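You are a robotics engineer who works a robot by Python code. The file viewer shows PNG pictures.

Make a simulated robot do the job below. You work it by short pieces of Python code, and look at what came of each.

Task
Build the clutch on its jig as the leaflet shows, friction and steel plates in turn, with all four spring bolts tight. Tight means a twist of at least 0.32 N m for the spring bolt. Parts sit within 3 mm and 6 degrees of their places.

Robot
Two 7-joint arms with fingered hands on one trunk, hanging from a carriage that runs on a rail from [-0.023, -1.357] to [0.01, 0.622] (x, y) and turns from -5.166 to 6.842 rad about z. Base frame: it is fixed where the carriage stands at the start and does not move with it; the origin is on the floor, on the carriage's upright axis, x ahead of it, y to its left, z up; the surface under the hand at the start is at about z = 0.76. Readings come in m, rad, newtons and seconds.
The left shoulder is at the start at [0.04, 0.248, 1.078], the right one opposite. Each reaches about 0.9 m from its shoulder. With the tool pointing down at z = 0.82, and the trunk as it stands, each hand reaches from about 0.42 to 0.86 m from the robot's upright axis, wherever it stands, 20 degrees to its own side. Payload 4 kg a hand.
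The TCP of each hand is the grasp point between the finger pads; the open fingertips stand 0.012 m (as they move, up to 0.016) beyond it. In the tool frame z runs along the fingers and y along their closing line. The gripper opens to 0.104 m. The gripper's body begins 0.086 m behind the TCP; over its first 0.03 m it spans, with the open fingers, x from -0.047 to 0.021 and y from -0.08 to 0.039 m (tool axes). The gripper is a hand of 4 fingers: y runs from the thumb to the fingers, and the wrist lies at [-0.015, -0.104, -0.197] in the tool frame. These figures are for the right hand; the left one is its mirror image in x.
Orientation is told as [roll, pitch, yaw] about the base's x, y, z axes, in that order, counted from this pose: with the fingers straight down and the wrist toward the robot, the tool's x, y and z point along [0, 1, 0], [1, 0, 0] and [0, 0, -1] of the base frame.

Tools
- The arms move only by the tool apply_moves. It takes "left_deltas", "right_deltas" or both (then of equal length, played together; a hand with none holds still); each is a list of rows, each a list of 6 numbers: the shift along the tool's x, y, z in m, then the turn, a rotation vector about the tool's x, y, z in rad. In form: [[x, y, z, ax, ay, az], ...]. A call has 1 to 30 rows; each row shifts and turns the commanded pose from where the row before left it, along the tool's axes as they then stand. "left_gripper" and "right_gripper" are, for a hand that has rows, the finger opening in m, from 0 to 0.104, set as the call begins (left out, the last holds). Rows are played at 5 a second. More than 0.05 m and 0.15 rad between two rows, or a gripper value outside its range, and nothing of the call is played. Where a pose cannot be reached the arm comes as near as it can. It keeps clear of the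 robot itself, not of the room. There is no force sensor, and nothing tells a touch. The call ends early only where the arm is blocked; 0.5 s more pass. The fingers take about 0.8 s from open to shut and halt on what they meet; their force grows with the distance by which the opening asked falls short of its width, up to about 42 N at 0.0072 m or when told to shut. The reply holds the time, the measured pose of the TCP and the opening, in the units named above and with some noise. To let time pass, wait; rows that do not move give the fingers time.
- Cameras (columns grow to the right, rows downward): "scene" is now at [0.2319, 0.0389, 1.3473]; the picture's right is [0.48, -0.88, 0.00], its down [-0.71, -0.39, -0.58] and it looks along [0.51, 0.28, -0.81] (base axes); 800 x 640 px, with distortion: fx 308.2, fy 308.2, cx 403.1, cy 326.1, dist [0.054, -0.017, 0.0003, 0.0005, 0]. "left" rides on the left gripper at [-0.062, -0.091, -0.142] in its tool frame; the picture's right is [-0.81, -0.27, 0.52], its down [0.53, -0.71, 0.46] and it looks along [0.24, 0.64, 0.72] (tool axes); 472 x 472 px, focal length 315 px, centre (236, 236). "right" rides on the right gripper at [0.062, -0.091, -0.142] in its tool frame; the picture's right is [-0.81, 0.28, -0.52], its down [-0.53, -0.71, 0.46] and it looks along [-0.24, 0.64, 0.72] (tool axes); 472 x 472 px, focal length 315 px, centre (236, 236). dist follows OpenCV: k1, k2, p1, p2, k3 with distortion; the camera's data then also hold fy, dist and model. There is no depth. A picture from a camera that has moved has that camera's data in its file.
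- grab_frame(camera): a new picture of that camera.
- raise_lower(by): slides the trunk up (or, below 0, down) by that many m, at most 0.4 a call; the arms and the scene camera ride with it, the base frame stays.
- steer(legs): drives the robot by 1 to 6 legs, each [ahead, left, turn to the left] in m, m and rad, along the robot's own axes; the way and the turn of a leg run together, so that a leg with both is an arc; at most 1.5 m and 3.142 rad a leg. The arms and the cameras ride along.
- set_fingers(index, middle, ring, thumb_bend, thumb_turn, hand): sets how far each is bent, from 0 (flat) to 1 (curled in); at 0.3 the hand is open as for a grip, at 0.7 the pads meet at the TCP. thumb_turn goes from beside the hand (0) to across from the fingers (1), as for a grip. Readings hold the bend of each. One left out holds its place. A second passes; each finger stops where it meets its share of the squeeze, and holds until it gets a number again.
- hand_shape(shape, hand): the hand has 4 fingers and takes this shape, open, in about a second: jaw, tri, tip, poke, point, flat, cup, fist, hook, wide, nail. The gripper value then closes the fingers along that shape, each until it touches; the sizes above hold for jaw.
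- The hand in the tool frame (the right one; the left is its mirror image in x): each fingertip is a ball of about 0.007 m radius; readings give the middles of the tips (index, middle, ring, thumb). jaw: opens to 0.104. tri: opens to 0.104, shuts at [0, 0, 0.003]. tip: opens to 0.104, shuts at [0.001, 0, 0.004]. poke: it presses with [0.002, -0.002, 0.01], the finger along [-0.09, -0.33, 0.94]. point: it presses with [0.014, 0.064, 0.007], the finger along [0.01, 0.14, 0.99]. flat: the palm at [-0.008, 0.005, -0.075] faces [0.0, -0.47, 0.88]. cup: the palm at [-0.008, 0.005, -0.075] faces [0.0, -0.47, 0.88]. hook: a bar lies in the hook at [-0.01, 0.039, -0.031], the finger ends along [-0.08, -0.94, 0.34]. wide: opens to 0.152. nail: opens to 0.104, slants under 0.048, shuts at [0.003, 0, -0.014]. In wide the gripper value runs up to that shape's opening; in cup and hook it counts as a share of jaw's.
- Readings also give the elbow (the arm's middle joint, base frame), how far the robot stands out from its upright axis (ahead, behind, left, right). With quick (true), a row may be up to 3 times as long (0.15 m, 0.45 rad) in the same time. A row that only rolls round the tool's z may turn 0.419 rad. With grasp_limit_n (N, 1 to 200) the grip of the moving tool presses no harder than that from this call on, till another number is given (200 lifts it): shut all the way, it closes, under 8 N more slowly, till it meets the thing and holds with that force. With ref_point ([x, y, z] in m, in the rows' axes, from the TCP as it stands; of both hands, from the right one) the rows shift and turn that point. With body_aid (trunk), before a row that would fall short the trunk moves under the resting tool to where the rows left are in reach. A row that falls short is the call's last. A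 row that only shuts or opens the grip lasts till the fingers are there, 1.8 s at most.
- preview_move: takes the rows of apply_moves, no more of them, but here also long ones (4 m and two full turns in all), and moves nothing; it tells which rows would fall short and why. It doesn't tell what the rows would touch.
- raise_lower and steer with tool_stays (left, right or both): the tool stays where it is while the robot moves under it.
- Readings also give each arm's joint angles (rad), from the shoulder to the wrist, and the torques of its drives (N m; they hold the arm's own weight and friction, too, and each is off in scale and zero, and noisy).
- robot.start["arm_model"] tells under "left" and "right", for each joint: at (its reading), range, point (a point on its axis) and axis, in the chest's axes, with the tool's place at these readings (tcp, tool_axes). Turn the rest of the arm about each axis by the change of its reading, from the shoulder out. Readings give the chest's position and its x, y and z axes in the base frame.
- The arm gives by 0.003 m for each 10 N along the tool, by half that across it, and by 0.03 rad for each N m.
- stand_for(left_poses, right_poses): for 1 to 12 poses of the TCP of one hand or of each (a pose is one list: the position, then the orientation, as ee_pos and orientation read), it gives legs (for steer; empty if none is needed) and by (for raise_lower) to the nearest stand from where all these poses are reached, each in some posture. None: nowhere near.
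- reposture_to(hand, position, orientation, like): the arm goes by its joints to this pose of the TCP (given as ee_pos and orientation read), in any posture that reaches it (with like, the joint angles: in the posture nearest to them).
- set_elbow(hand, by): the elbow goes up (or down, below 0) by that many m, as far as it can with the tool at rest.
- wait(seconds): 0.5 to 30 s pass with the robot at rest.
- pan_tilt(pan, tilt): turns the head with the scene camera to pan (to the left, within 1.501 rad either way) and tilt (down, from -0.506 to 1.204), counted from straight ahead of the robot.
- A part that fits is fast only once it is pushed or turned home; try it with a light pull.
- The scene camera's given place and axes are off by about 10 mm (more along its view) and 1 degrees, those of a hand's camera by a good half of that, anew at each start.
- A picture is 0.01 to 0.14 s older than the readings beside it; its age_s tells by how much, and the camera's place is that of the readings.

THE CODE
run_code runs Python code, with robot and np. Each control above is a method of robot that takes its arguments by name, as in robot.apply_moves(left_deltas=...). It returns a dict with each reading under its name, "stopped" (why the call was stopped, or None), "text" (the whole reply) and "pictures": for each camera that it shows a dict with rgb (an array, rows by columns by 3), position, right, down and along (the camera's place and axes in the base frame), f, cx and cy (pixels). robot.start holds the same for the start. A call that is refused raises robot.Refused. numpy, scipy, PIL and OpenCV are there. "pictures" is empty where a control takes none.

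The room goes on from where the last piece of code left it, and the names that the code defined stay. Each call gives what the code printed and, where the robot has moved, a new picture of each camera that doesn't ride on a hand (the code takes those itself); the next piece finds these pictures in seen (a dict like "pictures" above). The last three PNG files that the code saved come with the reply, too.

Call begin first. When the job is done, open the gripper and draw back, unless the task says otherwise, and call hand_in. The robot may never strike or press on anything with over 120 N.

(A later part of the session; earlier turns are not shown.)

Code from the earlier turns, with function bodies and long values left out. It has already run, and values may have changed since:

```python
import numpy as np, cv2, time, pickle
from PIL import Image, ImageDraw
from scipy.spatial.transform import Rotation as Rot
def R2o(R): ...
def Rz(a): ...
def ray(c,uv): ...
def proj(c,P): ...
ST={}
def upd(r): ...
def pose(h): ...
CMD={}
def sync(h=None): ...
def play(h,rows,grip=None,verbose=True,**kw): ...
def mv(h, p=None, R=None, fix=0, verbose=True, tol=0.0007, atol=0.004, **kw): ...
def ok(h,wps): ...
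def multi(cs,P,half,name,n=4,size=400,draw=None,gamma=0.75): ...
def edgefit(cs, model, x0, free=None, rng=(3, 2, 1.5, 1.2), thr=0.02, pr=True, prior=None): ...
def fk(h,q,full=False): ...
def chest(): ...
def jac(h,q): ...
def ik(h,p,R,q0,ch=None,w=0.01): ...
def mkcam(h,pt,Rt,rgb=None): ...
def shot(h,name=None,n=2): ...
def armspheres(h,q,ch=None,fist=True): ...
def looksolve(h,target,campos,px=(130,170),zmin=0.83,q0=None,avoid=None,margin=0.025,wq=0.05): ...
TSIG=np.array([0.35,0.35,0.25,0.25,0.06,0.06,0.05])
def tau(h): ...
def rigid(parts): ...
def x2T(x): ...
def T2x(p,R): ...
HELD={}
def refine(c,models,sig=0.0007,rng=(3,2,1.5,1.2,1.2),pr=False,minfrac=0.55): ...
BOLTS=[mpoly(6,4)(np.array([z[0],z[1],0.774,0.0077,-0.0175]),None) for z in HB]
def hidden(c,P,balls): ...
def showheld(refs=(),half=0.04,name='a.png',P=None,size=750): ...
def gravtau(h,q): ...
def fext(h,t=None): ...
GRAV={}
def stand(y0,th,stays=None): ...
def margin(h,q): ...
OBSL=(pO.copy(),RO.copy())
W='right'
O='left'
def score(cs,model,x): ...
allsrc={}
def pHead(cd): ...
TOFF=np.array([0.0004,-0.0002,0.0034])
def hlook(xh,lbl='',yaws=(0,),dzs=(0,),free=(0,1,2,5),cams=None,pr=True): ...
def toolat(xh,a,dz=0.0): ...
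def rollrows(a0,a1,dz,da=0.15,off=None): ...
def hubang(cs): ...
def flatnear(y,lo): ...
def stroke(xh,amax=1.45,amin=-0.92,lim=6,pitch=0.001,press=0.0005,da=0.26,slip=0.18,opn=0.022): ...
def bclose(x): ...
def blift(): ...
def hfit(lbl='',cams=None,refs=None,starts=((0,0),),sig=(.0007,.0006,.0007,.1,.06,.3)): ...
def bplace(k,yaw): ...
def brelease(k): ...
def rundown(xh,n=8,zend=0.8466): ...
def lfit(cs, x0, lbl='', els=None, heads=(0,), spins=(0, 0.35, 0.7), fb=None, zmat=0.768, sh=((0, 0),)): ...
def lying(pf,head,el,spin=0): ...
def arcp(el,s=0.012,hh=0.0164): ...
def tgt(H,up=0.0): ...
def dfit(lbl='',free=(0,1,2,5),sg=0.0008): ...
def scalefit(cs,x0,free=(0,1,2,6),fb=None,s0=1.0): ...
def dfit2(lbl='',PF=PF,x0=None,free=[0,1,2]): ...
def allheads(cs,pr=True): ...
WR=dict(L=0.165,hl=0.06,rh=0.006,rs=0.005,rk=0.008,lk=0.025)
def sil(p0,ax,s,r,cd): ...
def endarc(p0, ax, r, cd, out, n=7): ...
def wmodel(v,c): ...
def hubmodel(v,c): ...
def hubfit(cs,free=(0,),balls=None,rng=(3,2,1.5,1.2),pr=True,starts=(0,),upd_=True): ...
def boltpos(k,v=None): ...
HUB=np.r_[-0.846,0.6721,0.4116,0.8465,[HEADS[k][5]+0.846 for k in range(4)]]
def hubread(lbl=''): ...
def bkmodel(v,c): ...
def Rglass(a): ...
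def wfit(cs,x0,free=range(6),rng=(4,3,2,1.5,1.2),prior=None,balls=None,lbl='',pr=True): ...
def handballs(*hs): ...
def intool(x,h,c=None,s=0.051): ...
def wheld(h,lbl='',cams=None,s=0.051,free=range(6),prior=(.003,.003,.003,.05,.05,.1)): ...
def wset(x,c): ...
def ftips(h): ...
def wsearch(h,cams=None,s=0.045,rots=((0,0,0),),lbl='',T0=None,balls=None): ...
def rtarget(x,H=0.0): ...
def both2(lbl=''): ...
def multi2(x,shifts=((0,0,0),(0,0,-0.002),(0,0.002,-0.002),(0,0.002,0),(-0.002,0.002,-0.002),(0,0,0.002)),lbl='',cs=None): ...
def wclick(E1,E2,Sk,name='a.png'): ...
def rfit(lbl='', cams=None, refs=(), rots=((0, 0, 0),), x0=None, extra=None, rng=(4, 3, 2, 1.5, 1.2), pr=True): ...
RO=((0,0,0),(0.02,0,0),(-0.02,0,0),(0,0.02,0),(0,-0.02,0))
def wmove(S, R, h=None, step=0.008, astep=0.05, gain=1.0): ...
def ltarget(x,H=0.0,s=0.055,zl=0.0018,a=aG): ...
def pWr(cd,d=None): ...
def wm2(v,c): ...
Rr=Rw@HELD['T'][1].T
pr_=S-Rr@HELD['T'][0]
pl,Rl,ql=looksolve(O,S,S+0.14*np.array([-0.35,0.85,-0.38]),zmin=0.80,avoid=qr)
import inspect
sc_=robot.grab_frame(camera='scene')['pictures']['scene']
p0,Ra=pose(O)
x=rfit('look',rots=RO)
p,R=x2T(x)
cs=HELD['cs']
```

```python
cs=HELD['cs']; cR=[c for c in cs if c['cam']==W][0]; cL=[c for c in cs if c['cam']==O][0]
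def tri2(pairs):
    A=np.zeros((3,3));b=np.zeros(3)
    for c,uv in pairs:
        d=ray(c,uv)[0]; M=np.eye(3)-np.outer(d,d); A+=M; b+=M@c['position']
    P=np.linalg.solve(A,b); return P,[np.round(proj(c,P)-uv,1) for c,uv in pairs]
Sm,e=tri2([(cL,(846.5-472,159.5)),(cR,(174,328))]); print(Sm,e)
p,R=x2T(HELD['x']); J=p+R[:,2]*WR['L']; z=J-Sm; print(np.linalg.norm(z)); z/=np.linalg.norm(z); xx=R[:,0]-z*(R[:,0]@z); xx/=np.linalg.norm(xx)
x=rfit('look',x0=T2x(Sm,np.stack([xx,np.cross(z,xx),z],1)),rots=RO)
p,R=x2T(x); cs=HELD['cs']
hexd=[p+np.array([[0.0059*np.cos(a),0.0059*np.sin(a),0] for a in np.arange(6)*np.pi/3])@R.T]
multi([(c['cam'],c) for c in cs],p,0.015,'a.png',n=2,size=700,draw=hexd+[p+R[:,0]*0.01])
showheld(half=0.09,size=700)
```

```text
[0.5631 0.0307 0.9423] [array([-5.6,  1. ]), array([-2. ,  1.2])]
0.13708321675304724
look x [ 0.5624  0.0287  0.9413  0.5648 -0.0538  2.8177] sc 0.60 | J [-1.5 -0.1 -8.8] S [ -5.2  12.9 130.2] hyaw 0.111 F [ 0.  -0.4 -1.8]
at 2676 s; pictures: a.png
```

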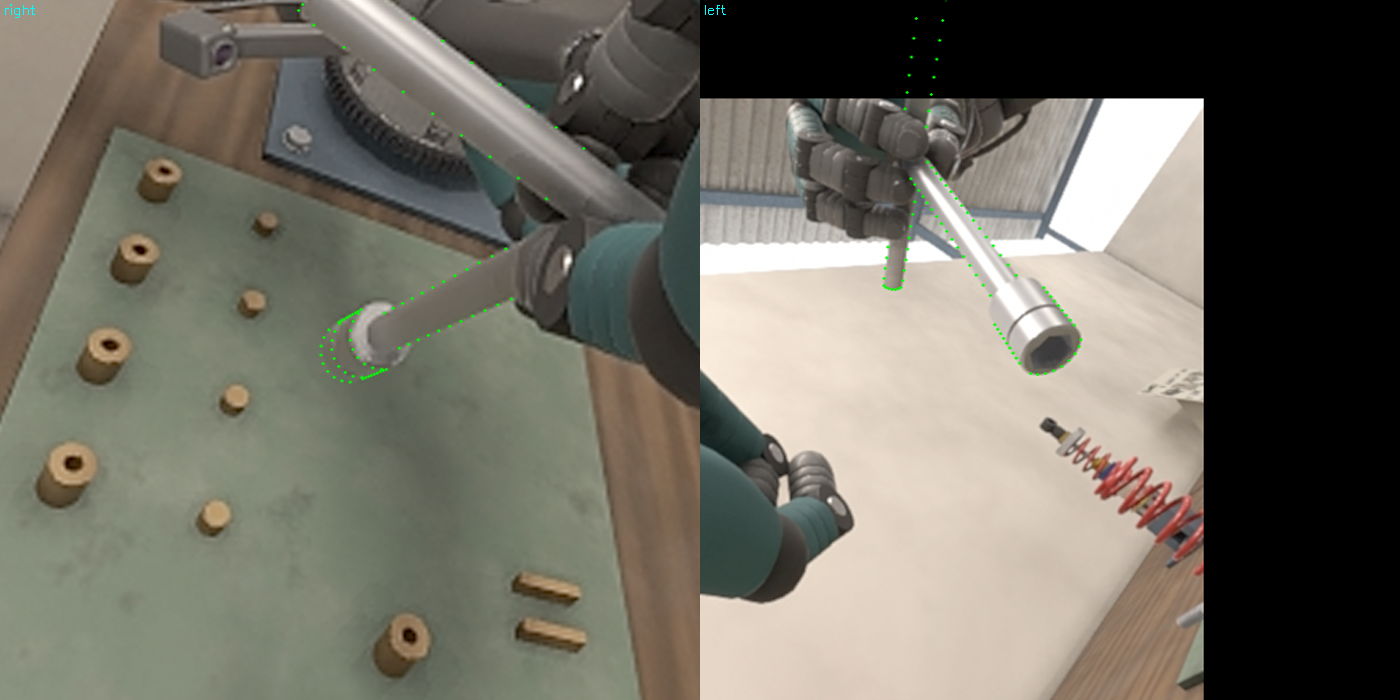

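```python
cL=[c for c in HELD['cs'] if c['cam']==O][0]; p,R=x2T(HELD['x'])
g=np.linspace(-0.011,0.011,880); XX,YY=np.meshgrid(g,-g); P=p+XX.reshape(-1,1)*R[:,0]+YY.reshape(-1,1)*R[:,1]
uv=proj(cL,P).reshape(880,880,2).astype(np.float32); im=cv2.remap(cL['rgb'],uv[...,0],uv[...,1],cv2.INTER_CUBIC); im=np.clip(255*(im/255.)**0.6,0,255).astype(np.uint8)
for k in range(0,880,40): im[k,::4]=(0,255,0); im[::4,k]=(0,255,0)
Image.fromarray(im).save('a.png')
```

```text
at 2676 s; pictures: a.png
```

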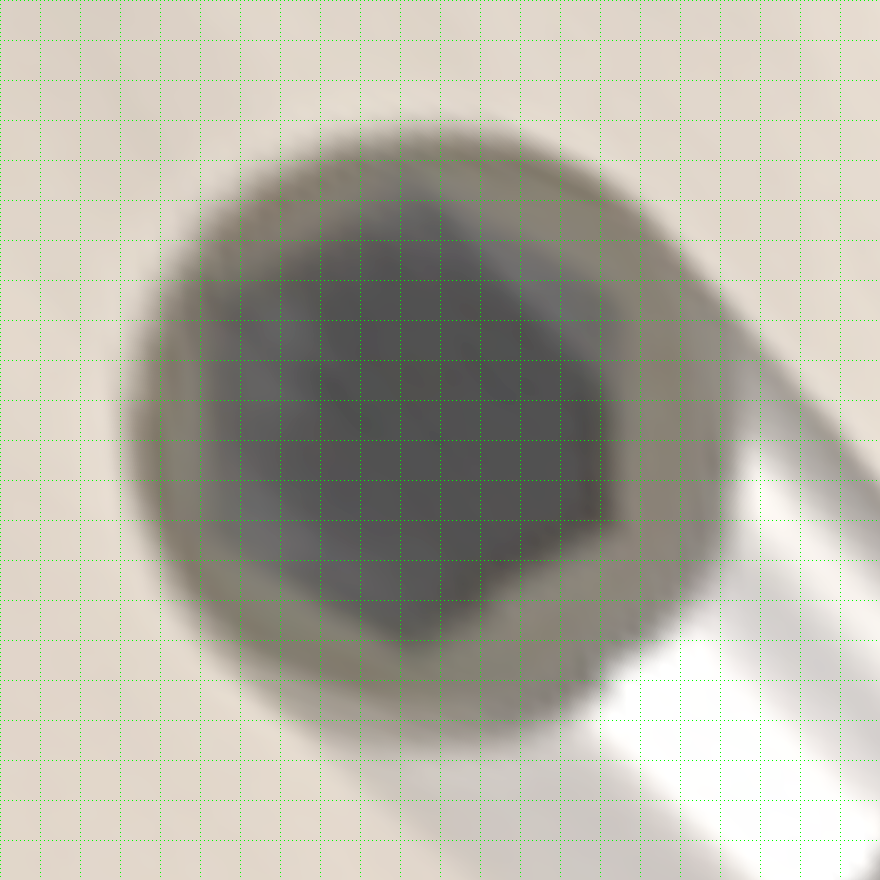

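```python
def hand_for(Sk,hy,T=None):
    # tool pose that puts the held wrench upright, socket mouth at Sk, handle at world yaw hy
    p,R=T or HELD['T']; Rt=Rz(hy)@R.T; return np.array(Sk)-Rt@p,Rt
def yawof(R): return np.arctan2(R[1,0],R[0,0])
def hyaw(): return yawof(x2T(HELD['x'])[1])
print('handle yaw now',hyaw())
def pathclear(h,p1,R1,n=12):
    p0,Ra=pose(h); q=np.array(ST[h+'_joint angles']); o=O if h==W else W; X2,r2=armspheres(o,ST[o+'_joint angles'],fist=(ST[o+'_shape']=='fist'))
    if o==W:
        pt,Rt=pose(W); p,R=HELD['T']; Xw=np.vstack([np.outer(np.linspace(0,WR['L'],10),[0,0,1]),[0,0,WR['L']]+np.outer(np.linspace(-.06,.06,9),[1,0,0])]); X2=np.vstack([X2,pt+(p+Xw@R.T)@Rt.T]); r2=np.r_[r2,[0.008]*19]
    rv=Rot.from_matrix(R1@Ra.T).as_rotvec(); out=[]
    for s in np.linspace(0,1,n):
        q,e=ik(h,p0+(p1-p0)*s,Rot.from_rotvec(rv*s).as_matrix()@Ra,q); X,r=armspheres(h,q,fist=(ST[h+'_shape']=='fist'))
        out.append([e,(X[:,2]-r).min(),(np.linalg.norm(X[:,None]-X2[None],axis=2)-r[:,None]-r2[None]).min(),margin(h,q).min()])
    out=np.array(out); print(h,'ikerr %.3f zmin %.3f (end %.3f) clear %.3f (end %.3f) margin %.2f'%(out[:,0].max(),out[:,1].min(),out[-1,1],out[:,2].min(),out[-1,2],out[:,3].min())); return q
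pLc=OBSL[0]+[0,-0.42+0.03,0.13]
pathclear(O,pLc,OBSL[1])
pRc,RRc=hand_for([0.62,-0.04,0.93],2.8); print(pRc,R2o(RRc)); pathclear(W,pRc,RRc)
print(ok(O,[(pLc,OBSL[1])]),ok(W,[(pRc,RRc)]))
```

```text
handle yaw now 2.85260285857855
left ikerr 0.000 zmin 0.728 (end 0.938) clear 0.062 (end 0.161) margin 0.48
[ 0.6182 -0.0403  1.061 ] [0.0268 0.0937 1.3402]
right ikerr 0.000 zmin 1.006 (end 1.038) clear 0.057 (end 0.057) margin 0.45
True True
at 2676 s; pictures: scene
```

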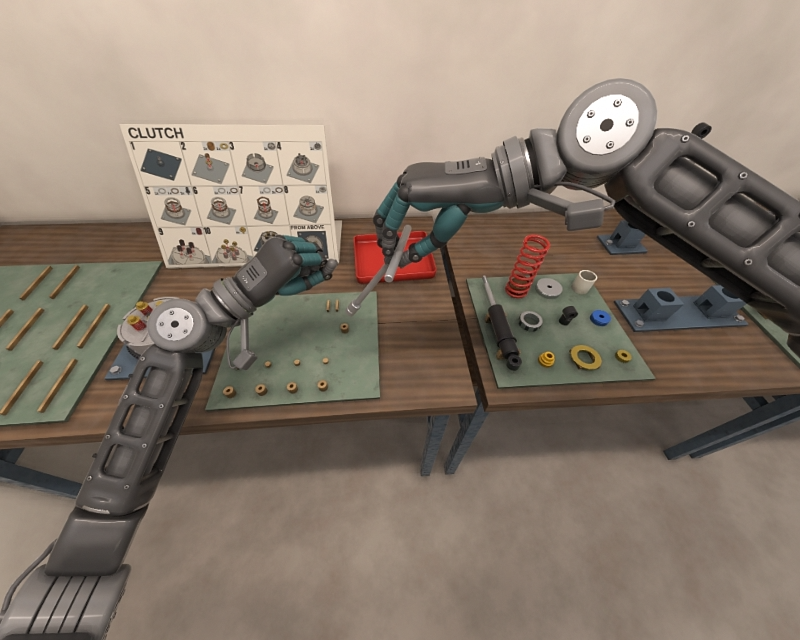

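```python
mv(O,pLc,OBSL[1],step=0.02,astep=0.08); mv(W,pRc,RRc,step=0.012,astep=0.05)
x=rfit('carry',cams=(W,),rots=RO)
for h in (O,W):
    X,r=armspheres(h,ST[h+'_joint angles'],fist=h==O); k=X[:,0]>0.45; print(h,np.round((X[k,2]-r[k]).min(),3),np.round(X[:,1].max(),3),ST[h+'_elbow'])
showheld(half=0.09,size=700)
```

```text
left p [0.7073 0.1319 0.941 ] o [-0.682 -0.126 -0.732] gap 0.0002 err mm [ 1.4 -0.2 -0.5] mrad [ 0.  1. -8.] t 2680.2
right p [ 0.6186 -0.0386  1.059 ] o [0.026 0.095 1.341] gap 0.0032 err mm [ 0.4  1.7 -2. ] mrad [-1. -0.  1.] t 2683.0
carry x [ 0.624  -0.036   0.9254  0.0189 -0.0142  2.7901] sc 0.68 | J [-2.2  0.4 -6.3] S [ -7.1  16.5 132.4] hyaw 0.122 F [-0.6 -0.1 -2.1]
left 0.94 0.323 [0.3591, 0.32, 1.01]
right 1.035 -0.003 [0.3345, -0.3005, 1.1511]
at 2683 s; pictures: scene, a.png
```

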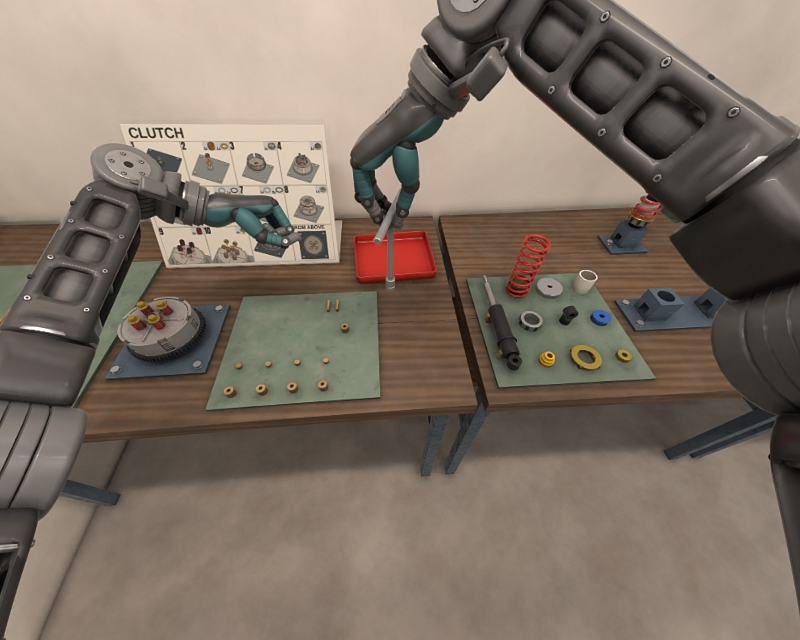

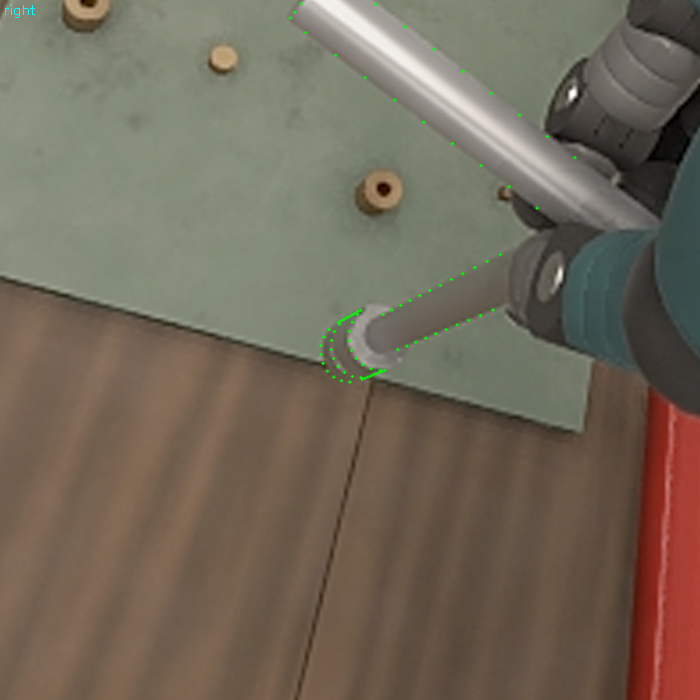

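```python
stand(0.42,0.0); sync()
print(ST['robot x, y, heading'],pose(W)[0],pose(O)[0],ST['chest position'])
pathclear(O,*OBSL)
if ok(O,[OBSL]): mv(O,*OBSL,step=0.02)
x=rfit('at clutch',refs=BOLTS,rots=RO)
Image.fromarray(np.hstack([c['rgb'] for c in HELD['cs']])).save('b.png')
```

```text
[] None [0.0074, 0.4219, 1.0191] [0.0085, 0.4216, -0.0] [0.7121, 0.5537, 0.9413] [0.6245, 0.3841, 1.0579]
[0.0085, 0.4216, -0.0] [0.6245 0.3841 1.0579] [0.7121 0.5537 0.9413] [0.0074, 0.4219, 1.0191]
left ikerr 0.000 zmin 0.810 (end 0.810) clear 0.135 (end 0.151) margin 0.47
left p [0.7053 0.5204 0.8122] o [-0.678 -0.127 -0.729] gap 0.0002 err mm [-0.6 -1.7  0.7] mrad [ 3. -3. -4.] t 2687.8
at clutch x [ 0.6322  0.3867  0.9252  0.0303 -0.0333  2.787 ] sc 0.32 | J [-2.3 -0.1 -7. ] S [ -9.2  17.9 131.4] hyaw 0.129 F [-0.4 -0.5 -1.4]
at 2688 s; pictures: scene, b.png
```

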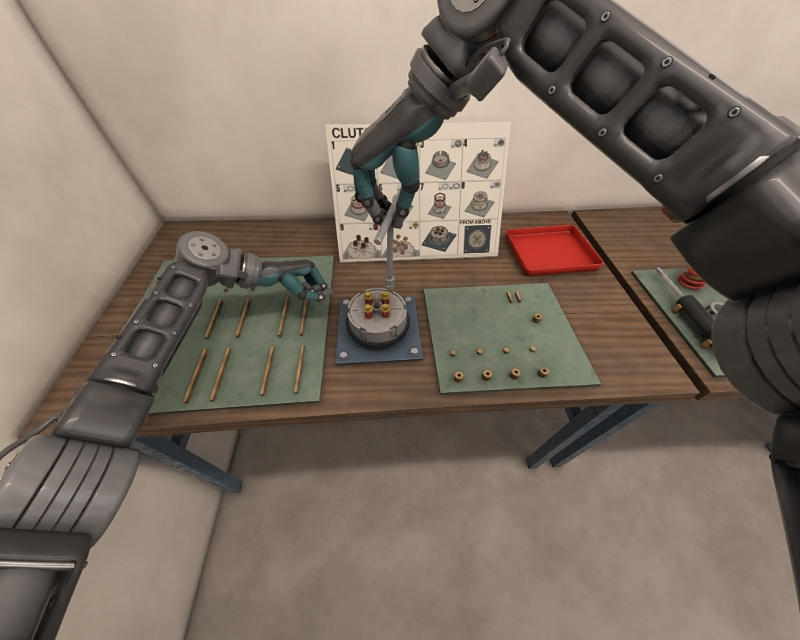

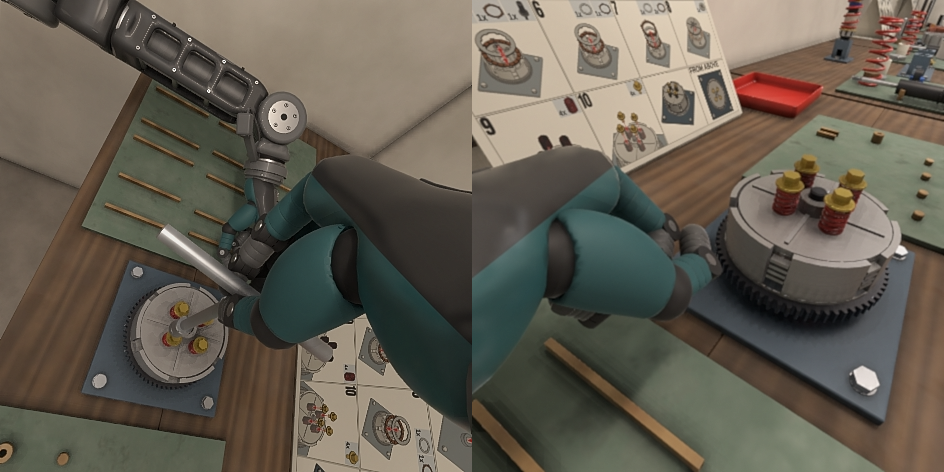

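```python
cs=[refine(shot(k),BOLTS,pr=True) for k in (W,O)]
def wballs(x=None):
    p,R=x2T(HELD['x'] if x is None else x); z=np.r_[np.linspace(0.003,0.021,4),np.linspace(0.028,WR['L'],20)]
    X=np.vstack([np.outer(z,[0,0,1]),[0,0,WR['L']]+np.outer(np.linspace(-.058,.058,21),[1,0,0])]); return p+X@R.T,np.r_[[0.009]*4,[0.0055]*20,[0.006]*21]
def allballs():
    a=handballs(O,W); b=wballs(); return np.vstack([a[0],b[0]]),np.r_[a[1],b[1]]
HUB1=HUB.copy(); v,cc=hubfit(cs,free=(0,),balls=allballs(),upd_=False); v,cc=hubfit(cs,free=range(8),balls=allballs(),upd_=False)
for cp,px in (((0.63,0.60,0.93),(110,300)),((0.60,0.58,0.93),(110,300)),((0.58,0.56,0.94),(110,290))):
    p,R,q=looksolve(O,np.array([0.672,0.411,0.855]),np.array(cp),px=px,zmin=0.80)
    c=mkcam(O,p,R); print([np.round(proj(c,np.array(P))) for P in ([0.672,0.411,0.93],[0.672,0.411,0.99],[0.60,0.48,0.77],[0.60,0.34,0.77])])
print([np.round(m[0].mean(0),3) for m in BOLTS])
```

```text
refine right [-0.  -0.2  0.1 -0.2 -0.1  0.1] [0.29 1.   1.   0.46]
  refine left [-0.8 -0.1  0.2  0.   0.1 -0.1] [0.  0.  1.  0.5]
hub -0.818 [0.6719 0.4111 0.8464] hex rel deg [51.1 23.7 17.6 28.9] sc 0.69
hub -0.817 [0.6717 0.4112 0.8465] hex rel deg [50.5 22.1 14.6 33.9] sc 0.70
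look p [0.7324 0.4725 0.8543] o [-0.8587 -0.5388 -0.5243] cam [0.63 0.6  0.93] px [361. 300.] q [ 1.04  0.26 -0.57  0.8   1.94 -1.02 -0.61] cost 0.0
[array([388., 174.]), array([413.,  52.]), array([460., 638.]), array([471., 416.])]
look p [0.7289 0.4647 0.8793] o [-0.4675 -0.7493 -0.7296] cam [0.6001 0.58   0.93  ] px [361. 300.] q [ 0.99  0.35 -0.64  1.07  1.92 -0.83 -0.79] cost 0.001
[array([333., 172.]), array([308.,  59.]), array([589., 673.]), array([544., 385.])]
look p [0.723  0.4609 0.893 ] o [-0.105  -0.7275 -0.9275] cam [0.5801 0.56   0.94  ] px [361. 290.] q [ 0.98  0.4  -0.67  1.26  1.65 -0.76 -0.71] cost 0.001
[array([298., 173.]), array([242.,  70.]), array([650., 636.]), array([577., 326.])]
[array([0.745, 0.482, 0.774]), array([0.743, 0.338, 0.774]), array([0.601, 0.485, 0.774]), array([0.599, 0.341, 0.774])]
at 2688 s; pictures: none, as the robot has not moved
```

```python
HUB[4:]=np.radians([50.5,22.9,16.5,30.5])
src32='''
def headmodels(c,balls):
    out=[]; o=np.array([0,0,0.014]); ps=[boltpos(k) for k in range(4)]
    for k in range(4):
        R=Rz(HUB[0]+HUB[4+k]); P,T=pHead(R.T@(c['position']-ps[k])+o); P=(P-o)*[0.98,0.98,1]; Q=ps[k]+P@R.T
        X=np.array([ps[j]+[0,0,dz] for j in range(4) if j!=k for dz in (0.001,0.005)]); r=np.tile([0.0075,0.0065],3)
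        m=~hidden(c,Q,(np.vstack([X,balls[0]]),np.r_[r,balls[1]]))
        if m.sum()>8: out.append((Q[m],T[m]@R.T))
    return out
def sockfit(cs,x,rng=(2,1.5,1.2,1.2),zmax=0.06):
    cc=[dict(c) for c in cs]; model=rigid(lambda c,x:c['pts']); p,R=x2T(x); hb=handballs(O,W)
    for c in cc:
        P,T=pWr(R.T@(c['position']-p)); k=(P[:,2]<zmax)&~hidden(c,p+P@R.T,hb); c['pts']=(P[k],T[k])
    x2=edgefit(cc,model,np.array(x),free=[0,1,2],rng=rng,pr=False,prior=(.002,.002,.002,1,1,1))
    return x2,score(cc,model,x2),cc
def hexerr(k,x=None):
    R=x2T(HELD['x'] if x is None else x)[1]; return (yawof(R)-HUB[0]-HUB[4+k]+np.pi/6)%(np.pi/3)-np.pi/6
def wmeas(k,lbl='',rots=((0,0,0),),hub=True,x0=None,pr=True):
    raw=[shot(h) for h in (W,O)]; cs=[refine(c,BOLTS) for c in raw]; pt,Rt=cs[0]['tool']
    if x0 is not None: wset(x0,cs[0])
    p0,R0_=HELD['T']; HELD['x']=T2x(pt+Rt@p0,Rt@R0_); bl=allballs()
    if hub: hubfit(cs,free=(0,),balls=bl,pr=False)
    cs=[refine(c,headmodels(c,bl),minfrac=0.45,rng=(2,1.5,1.2,1.2)) for c in cs]; pt,Rt=cs[0]['tool']
    hb=handballs(O,W); J=p0+R0_[:,2]*WR['L']; best=None
    for rv in rots:
        R=Rot.from_rotvec(rv).as_matrix()@R0_; x=wfit(cs,T2x(pt+Rt@(J-R[:,2]*WR['L']),Rt@R),balls=hb,pr=False,rng=(3,2,2,1.5,1.2))
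        if best is None or HELD['sc']>best[0]: best=(HELD['sc'],x,HELD['cs'])
    sc,x,cc=best; x2,sc2,c2=sockfit(cs,x); HELD['sc']=sc; HELD['cs']=cc; HELD['x']=x; wset(x,cs[0]); HELD['xs']=x2
    p,R=HELD['T']; d=(x2[:3]-boltpos(k))*1000; HELD['d']=d; Rw=x2T(x)[1]
    if pr: print(lbl,'d',np.round(d,2),'(all %s)'%np.round((x[:3]-boltpos(k))*1000,1),'tilt',np.round(Rw[:2,2],3),'hex %.1f'%np.degrees(hexerr(k)),'hub %.3f'%HUB[0],'sc %.2f %.2f'%(sc,sc2),'J',np.round((p+R[:,2]*WR['L'])*1000,1),'S',np.round(p*1000,1),'hy %.3f'%yawof(R),'F',np.round(fext(W),1))
    return d
def wview(k,half=0.022,size=700,name='a.png',dots=True):
    p,R=x2T(HELD['xs']); cs=HELD['cs']; out=[]
    for c in cs:
        P,T=pWr(R.T@(c['position']-p)); dr=[p+P@R.T]+[m[0] for m in headmodels(c,allballs())]
        multi([(c['cam'],c)],boltpos(k)+[0,0,0.01],half,'tmp.jpg',n=1,size=size,draw=dr if dots else None); out.append(np.array(Image.open('tmp.jpg')))
    Image.fromarray(np.hstack(out)).save(name)
'''
open('/workdir/runs/start0/lib32.py','w').write(src32); exec(src32)
k=2; hy=HUB[0]+HUB[4+k]+np.pi; print(hy)
p,R=hand_for(boltpos(k)+[0,0,0.06],hy); p2,R2=hand_for(boltpos(k)+[0,0,0.020],hy)
pathclear(W,p2,R2)
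if ok(W,[(p,R),(p2,R2)]):
    mv(W,p,R,step=0.012,astep=0.05); mv(W,p2,R2,step=0.008)
    wmeas(k,'hover',rots=RO); wview(k,half=0.035)
```

```text
2.6116186102032253
right ikerr 0.000 zmin 0.975 (end 0.975) clear 0.114 (end 0.114) margin 0.53
right p [0.6538 0.4286 1.04  ] o [0.049 0.125 1.169] gap 0.0026 err mm [ 1.  -0.3  0.7] mrad [ 4. -2. -1.] t 2689.2
right p [0.6516 0.4288 0.9999] o [0.047 0.136 1.171] gap 0.0026 err mm [-1.2 -0.1  0.6] mrad [-7.  0.  1.] t 2690.7
hover d [ 0.15  1.66 20.72] (all [ 0.1  1.7 20.7]) tilt [-0.007 -0.021] hex 0.2 hub -0.814 sc 0.51 0.65 J [-2.5 -0.3 -6.7] S [ -8.8  21.7 131.2] hy 0.120 F [-0.4 -0.3 -1.8]
at 2691 s; pictures: scene, a.png
```

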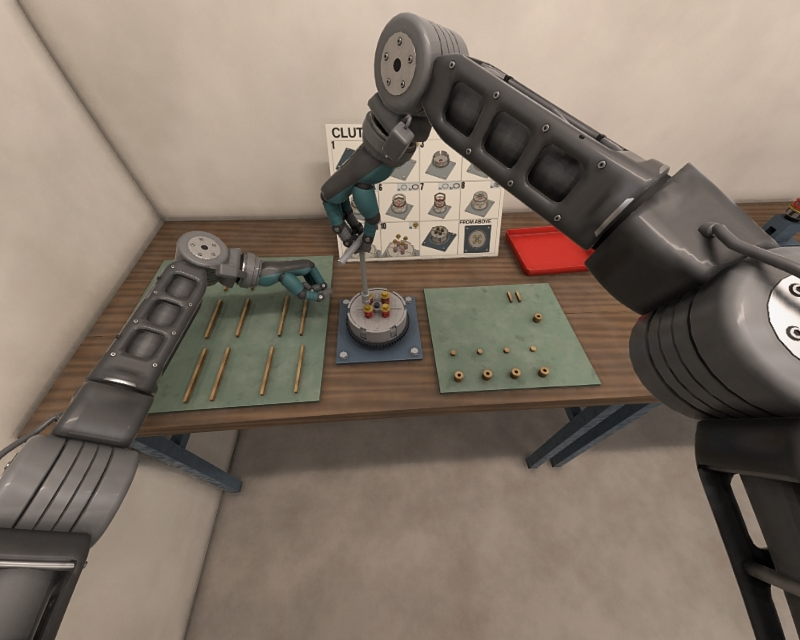

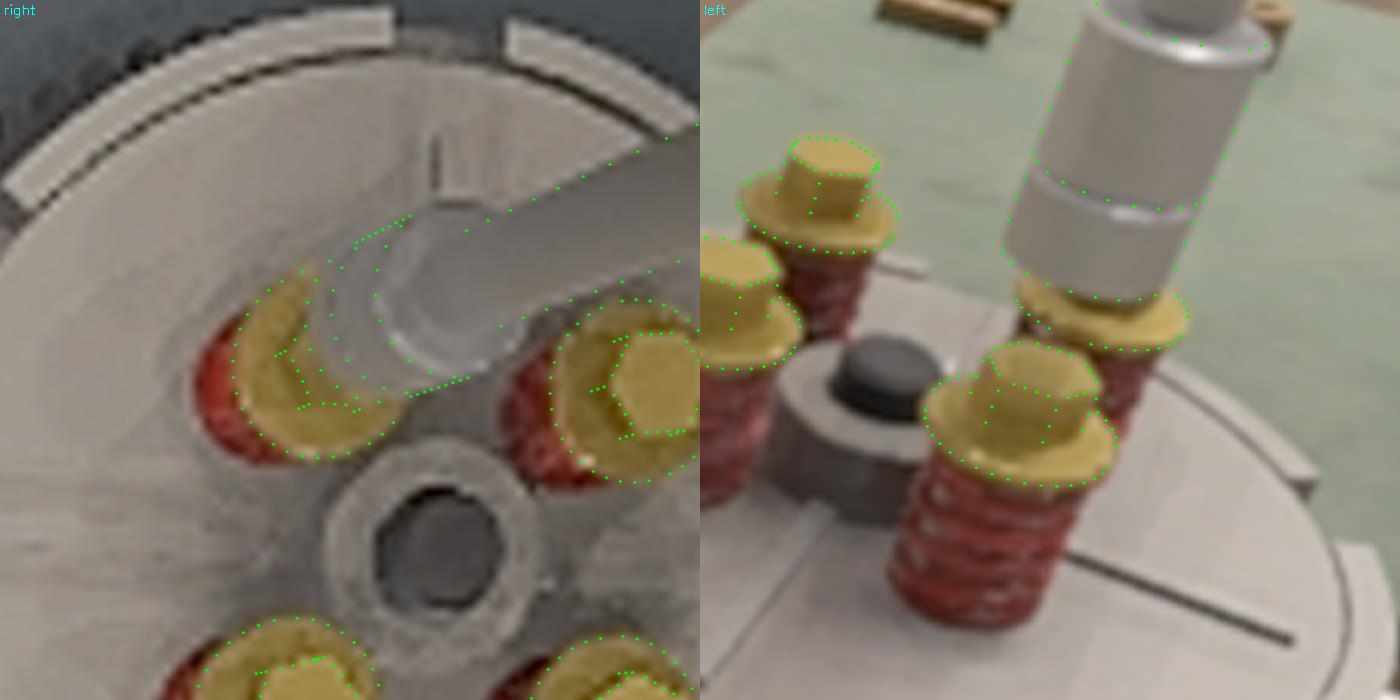

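```python
src='''
def axrows(h,P,ang,n=1,dz=0):
    # rows that turn the commanded pose about the upright line through P
    p0,Ra=CMD[h]; rows=[]; P=np.array(P,float)
    for i in range(n):
        Q=Rz(ang/n); p1=P+Q@(p0-P)+[0,0,dz/n]; R1=Q@Ra; rows.append([*(Ra.T@(p1-p0)),*Rot.from_matrix(Ra.T@R1).as_rotvec()]); p0,Ra=p1,R1
    return [[float(v) for v in r] for r in rows]
def rec(h=None,n=3):
    h=h or W; T=[tau(h)]; Q=[ST[h+'_joint angles']]; B=[ST[h+'_fingertips']]; Ps=[pose(h)]
    for i in range(n-1):
        r=upd(robot.grab_frame(camera=h)); T.append(tau(h)); Q.append(ST[h+'_joint angles']); B.append(ST[h+'_fingertips']); Ps.append(pose(h))
    q=np.mean(Q,0); Rm=Rot.from_matrix([a[1] for a in Ps]).mean().as_matrix()
    return dict(t=np.mean(T,0),sd=np.std(T,0),q=q,g=gravtau(h,q),p=np.mean([a[0] for a in Ps],0),R=Rm,cp=CMD[h][0].copy(),cR=CMD[h][1].copy(),tips=np.mean(B,0),bend=ST[h+'_bend'])
'''
open('/workdir/runs/start0/lib32.py','a').write(src); exec(src)
r=robot.grab_frame(camera=W); print([k for k in r])
Pax=x2T(HELD['x'])[0].copy(); sync(W); CAL=[]
for rep in range(2):
    L=[]
    for i in range(8):
        play(W,axrows(W,Pax,-0.08),verbose=False); L.append(rec(n=6))
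    CAL.append(L)
    play(W,axrows(W,Pax,0.64,8),verbose=False); print('back',np.round(rec(n=6)['t']-gravtau(W,ST[W+'_joint angles']),2))
np.set_printoptions(linewidth=200,suppress=True)
for L in CAL:
    for a in L: print(np.round(a['t']-a['g'],2),'yawerr %.4f'%Rot.from_matrix(a['R']@a['cR'].T).as_rotvec()[2],np.round(a['q'],2))
    print()
print('sd',np.round(np.mean([a['sd'] for a in CAL[0]],0),3),TSIG); print(np.round(jac(W,ST[W+'_joint angles']),3)); print(GRAV[W][1])
```

```text
['stopped', 'text', 'taken', 'pictures']
back [ 0.38  0.71  0.55 -0.58  0.19  0.09  0.04]
back [ 0.78  0.74  0.8  -0.2   0.03  0.07  0.01]
[ 1.24  0.93  0.88  0.05  0.12  0.14 -0.03] yawerr 0.0030 [ 1.94  0.15 -1.71  0.82  2.14 -1.31 -0.41]
[ 0.94 -0.44  0.44 -0.6   0.08  0.1   0.04] yawerr -0.0021 [ 1.96  0.17 -1.73  0.87  2.12 -1.27 -0.3 ]
[ 0.72  0.78  0.57 -0.19 -0.04  0.3   0.09] yawerr 0.0027 [ 1.97  0.18 -1.75  0.91  2.09 -1.25 -0.2 ]
[ 0.87  0.72  0.4  -0.17  0.01  0.24  0.05] yawerr 0.0027 [ 1.98  0.19 -1.76  0.94  2.06 -1.22 -0.1 ]
[ 1.18 -0.12  0.73 -0.41  0.03  0.05  0.07] yawerr -0.0013 [ 2.01  0.2  -1.81  0.97  2.06 -1.19  0.  ]
[ 1.45  0.69  0.53 -0.2  -0.05  0.23  0.03] yawerr 0.0040 [ 2.03  0.2  -1.83  1.    2.03 -1.17  0.1 ]
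[ 1.31  0.63  0.89 -0.17  0.07  0.09 -0.  ] yawerr 0.0016 [ 2.04  0.2  -1.85  1.03  2.   -1.16  0.2 ]
[ 0.88 -0.1   0.39 -0.27 -0.04  0.25  0.06] yawerr -0.0018 [ 2.07  0.2  -1.89  1.06  2.   -1.14  0.31]

[ 1.37  0.49  0.22 -0.19  0.04  0.25  0.01] yawerr 0.0006 [ 1.93  0.14 -1.7   0.81  2.13 -1.31 -0.4 ]
[ 1.05  0.65  0.5  -0.06  0.06  0.23  0.05] yawerr 0.0005 [ 1.95  0.17 -1.72  0.87  2.1  -1.28 -0.3 ]
[ 1.29 -0.49  0.38 -0.65  0.07  0.1   0.04] yawerr 0.0020 [ 1.96  0.18 -1.74  0.9   2.08 -1.25 -0.2 ]
[ 1.26  0.62  0.51 -0.24  0.01  0.23  0.03] yawerr 0.0016 [ 1.99  0.19 -1.78  0.96  2.07 -1.2  -0.1 ]
[ 1.43  0.48  0.3   0.02 -0.07  0.23  0.07] yawerr -0.0015 [ 2.    0.2  -1.8   0.98  2.05 -1.19  0.01]
[ 1.6   0.46  0.12 -0.21 -0.06  0.25  0.03] yawerr 0.0035 [ 2.02  0.2  -1.82  1.01  2.02 -1.17  0.1 ]
[ 1.08  0.33  0.44 -0.23 -0.06  0.23  0.06] yawerr 0.0046 [ 2.04  0.2  -1.84  1.03  2.   -1.16  0.2 ]
[ 1.36  0.09  0.28 -0.61 -0.09  0.3   0.03] yawerr 0.0015 [ 2.08  0.2  -1.9   1.05  2.01 -1.14  0.3 ]

sd [0. 0. 0. 0. 0. 0. 0.] [0.35 0.35 0.25 0.25 0.06 0.06 0.05]
[[ 0.02   0.24  -0.085 -0.26  -0.139  0.175 -0.027]
 [-0.    -0.562  0.225  0.238  0.165  0.128  0.026]
 [ 0.606  0.087  0.308 -0.12   0.058  0.055  0.009]
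 [ 0.002  0.344  0.933 -0.329  0.782  0.623  0.154]
 [-1.     0.001 -0.115  0.113  0.589 -0.731  0.464]
 [-0.    -0.939  0.342  0.937  0.204 -0.278 -0.872]]
[0.9075 1.0266 0.9888 1.0116 0.9896 1.0299 0.999 ]
at 2704 s; pictures: scene
```

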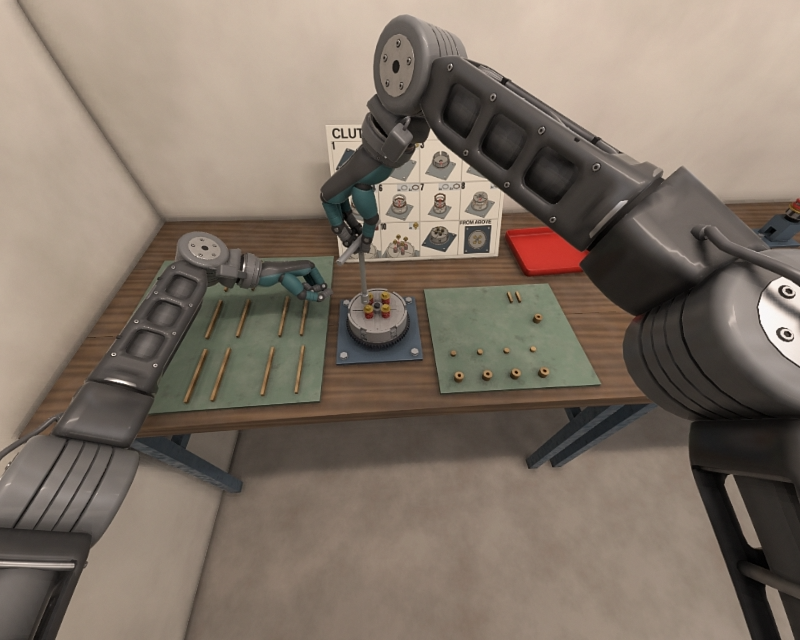

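```python
print(r['taken'] if not isinstance(r['taken'],dict) else list(r['taken']))
src='''
def jacP(h,q,P):
    p,R,ax,pt=fk(h,q,True); pc,Rc=chest(); Pc=Rc.T@(np.array(P)-pc)
    return np.vstack([Rc@np.cross(ax,Pc-pt).T,Rc@ax.T])
def rec(h=None,n=3):
    h=h or W; T=[tau(h)]; Q=[ST[h+'_joint angles']]; B=[ST[h+'_fingertips']]; Ps=[pose(h)]
    for i in range(n-1):
        play(h,[[0.]*6],verbose=False); T.append(tau(h)); Q.append(ST[h+'_joint angles']); B.append(ST[h+'_fingertips']); Ps.append(pose(h))
    q=np.mean(Q,0); Rm=Rot.from_matrix([a[1] for a in Ps]).mean().as_matrix()
    return dict(t=np.mean(T,0),sd=np.std(T,0),q=q,g=gravtau(h,q),p=np.mean([a[0] for a in Ps],0),R=Rm,cp=CMD[h][0].copy(),cR=CMD[h][1].copy(),tips=np.mean(B,0),bend=ST[h+'_bend'])
def resid(a):
    Jt=jacP(W,a['q'],a['p']+[0,0,-0.04]); return (a['t']-a['g'])/GRAV[W][1]+Jt[:3].T@np.array([0,0,-1.6])
TS2=np.array([0.3,0.45,0.25,0.22,0.05,0.075,0.03])
def twist(a,P,sm=0.05):
    # force and moment that the bolt puts on the hand, taken at the bolt's head
    A=-jacP(W,a['q'],P).T/TS2[:,None]; b=(resid(a)-TOFF)/TS2; Hh=A.T@A+np.diag([0,0,0,1/sm**2,1/sm**2,0]); Cv=np.linalg.inv(Hh); w=Cv@A.T@b
    return w,np.sqrt(np.diag(Cv))
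'''
open('/workdir/runs/start0/lib32.py','a').write(src); exec(src)
Rz_=np.array([resid(a) for L in CAL for a in L]); TOFF=Rz_.mean(0); print(np.round(TOFF,2),np.round(Rz_.std(0),3))
Ws=np.array([twist(a,Pax)[0] for L in CAL for a in L]); print(np.round(Ws.std(0),3),np.round(twist(CAL[0][0],Pax)[1],3))
src='''
def walign(k,dz,hy=None,tol=0.35,n=6,gain=0.7,level=True):
    for i in range(n):
        d=wmeas(k,'al%d'%i); Rw=x2T(HELD['x'])[1]; e=np.array([-d[0],-d[1],dz*1000-d[2]])
        if np.hypot(*e[:2])<tol and abs(e[2])<1.0 and abs(hexerr(k))<0.02 and np.hypot(*Rw[:2,2])<0.025: return True
        if i==n-1: break
        Rn=Rz(yawof(Rw)-hexerr(k)) if (abs(hexerr(k))>=0.015 or np.hypot(*Rw[:2,2])>=0.02) else Rw
        wmove(HELD['x'][:3]+e/1000*[gain if abs(e[0])<2 else 0.9,gain if abs(e[1])<2 else 0.9,0.9],Rn,step=0.004)
    return False
'''
open('/workdir/runs/start0/lib32.py','a').write(src); exec(src)
print(walign(2,0.011)); wview(2)
```

```text
[ 0.34  0.18 -0.06  0.02 -0.04  0.08  0.02] [0.261 0.417 0.214 0.196 0.05  0.072 0.029]
[0.233 0.127 0.348 0.006 0.005 0.04 ] [0.229 0.241 0.426 0.049 0.05  0.037]
al0 d [ 1.89  3.79 20.3 ] (all [ 1.9  3.8 20.3]) tilt [-0.007 -0.025] hex -0.4 hub -0.815 sc 0.56 0.70 J [-2.4 -0.1 -7.1] S [ -8.8  22.5 130.6] hy 0.135 F [-0.1  0.4 -1.8]
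al1 d [ 1.4   0.86 10.9 ] (all [ 1.4  0.9 10.9]) tilt [-0.005 -0.005] hex 0.0 hub -0.821 sc 0.53 0.66 J [-2.5  0.4 -6.6] S [ -8.9  22.8 131.1] hy 0.132 F [-0.5 -0.2 -2. ]
al2 d [ 0.35  0.93 11.19] (all [ 0.4  1.  11.2]) tilt [-0.005 -0.008] hex -0.3 hub -0.819 sc 0.52 0.64 J [-2.4  0.  -7. ] S [ -8.9  22.6 130.7] hy 0.136 F [-0.5 -0.2 -2.1]
al3 d [ 0.12 -0.24 11.65] (all [ 0.1 -0.2 11.7]) tilt [-0.008 -0.008] hex -0.2 hub -0.818 sc 0.53 0.68 J [-2.4  0.1 -6.9] S [ -9.   22.8 130.8] hy 0.135 F [ 0.  -0.1 -1.6]
True
at 2706 s; pictures: scene, a.png
```

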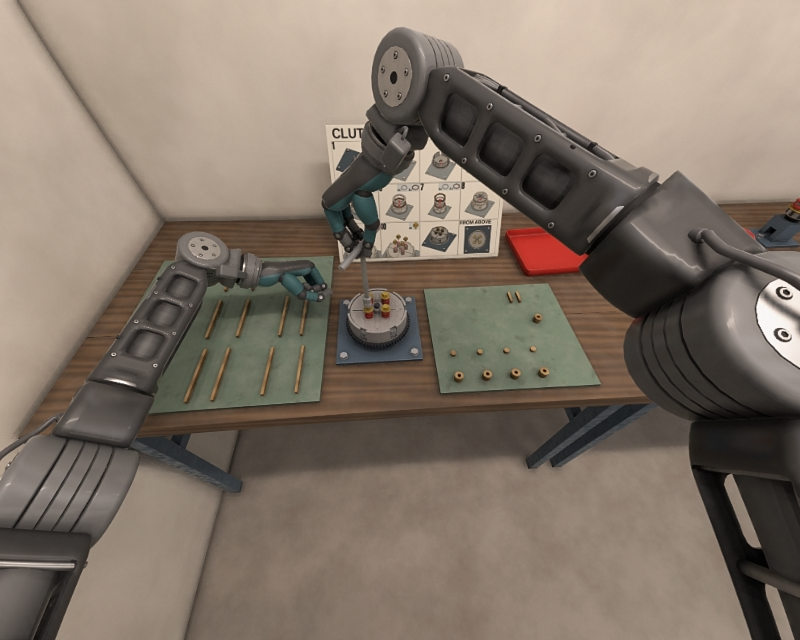

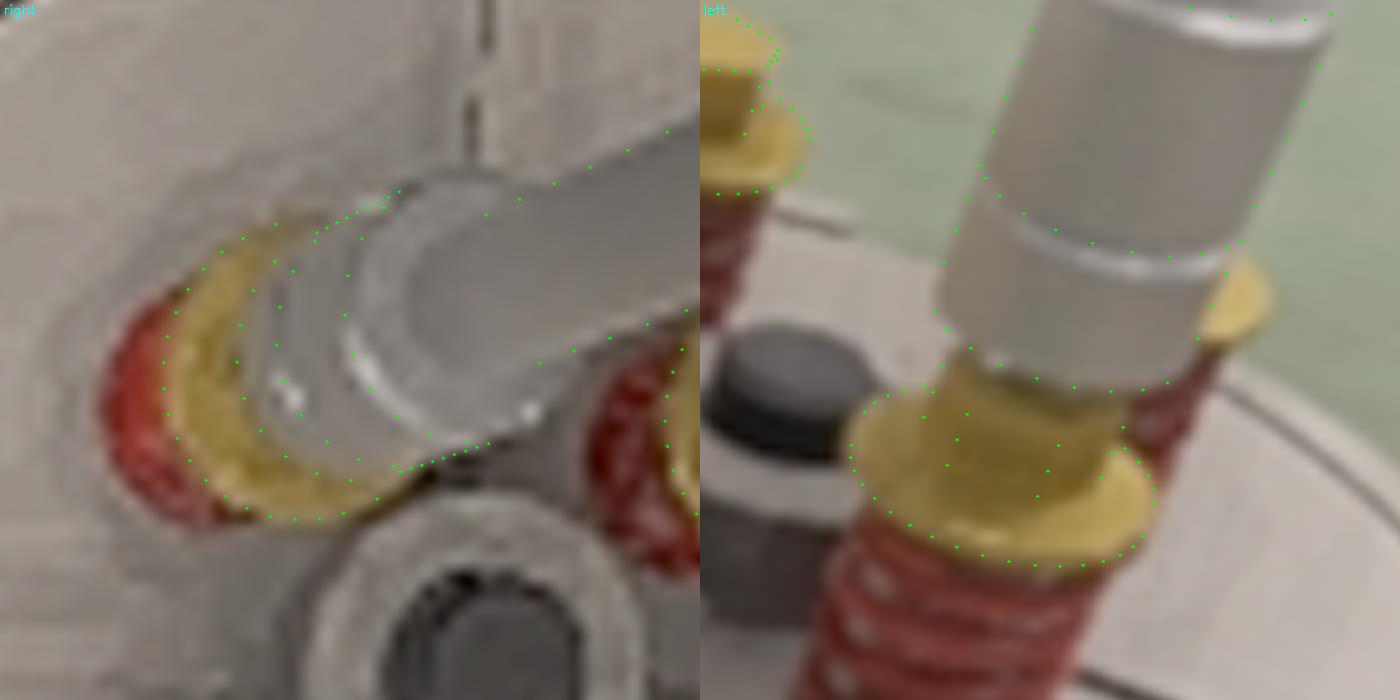

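```python
src='''
def tw(k,n=1):
    w,s=twist(rec(n=n),boltpos(k)+[0,0,0.005]); return w
def wdown(k,n=8,dz=0.0013,fmax=3.0,gain=0.6):
    for i in range(n):
        d=HELD['d']; Rw=x2T(HELD['x'])[1]
        if d[2]<2.6: return True
        g=gain if d[2]>7.0 else 0.3
        wmove(HELD['x'][:3]+[-d[0]/1000*g,-d[1]/1000*g,-dz],Rw,step=0.004)
        d=wmeas(k,'dn%d'%i); w=tw(k); print('      w',np.round(w,2))
        if w[2]>fmax: return False
    return False
'''
open('/workdir/runs/start0/lib32.py','a').write(src); exec(src)
print(wdown(2,n=7)); wview(2)
```

```text
dn0 d [-0.19 -0.14  9.37] (all [-0.2 -0.1  9.4]) tilt [-0.006 -0.008] hex -0.0 hub -0.818 sc 0.51 0.67 J [-2.4  0.1 -6.9] S [ -8.9  22.7 130.8] hy 0.133 F [-0.4 -0.5 -1.2]
      w [-0.05 -0.45  0.99 -0.01 -0.01  0.01]
dn1 d [-3.34  0.02  8.43] (all [-3.3  0.1  8.5]) tilt [ 0.015 -0.01 ] hex 0.1 hub -0.820 sc 0.53 0.61 J [-2.3 -0.1 -7. ] S [ -6.1  21.8 130.9] hy 0.128 F [-0.6 -0.4 -1.2]
      w [-0.15 -0.3   0.86  0.    0.    0.04]
dn2 d [-3.17  0.1   8.61] (all [-3.2  0.2  8.6]) tilt [ 0.025 -0.014] hex 0.2 hub -0.818 sc 0.52 0.63 J [-2.5 -0.2 -7.5] S [ -4.7  21.5 130.5] hy 0.124 F [-0.5 -0.3  0.1]
      w [-0.16 -0.17  1.88 -0.   -0.01 -0.03]
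dn3 d [-3.04  0.13  8.69] (all [-3.   0.2  8.7]) tilt [ 0.042 -0.007] hex -0.3 hub -0.814 sc 0.51 0.64 J [-2.7 -0.2 -7.4] S [ -3.2  19.9 130.8] hy 0.128 F [-0.5  0.1  1.6]
      w [-0.17  0.    3.78 -0.02 -0.01 -0.03]
False
at 2708 s; pictures: scene, a.png
```

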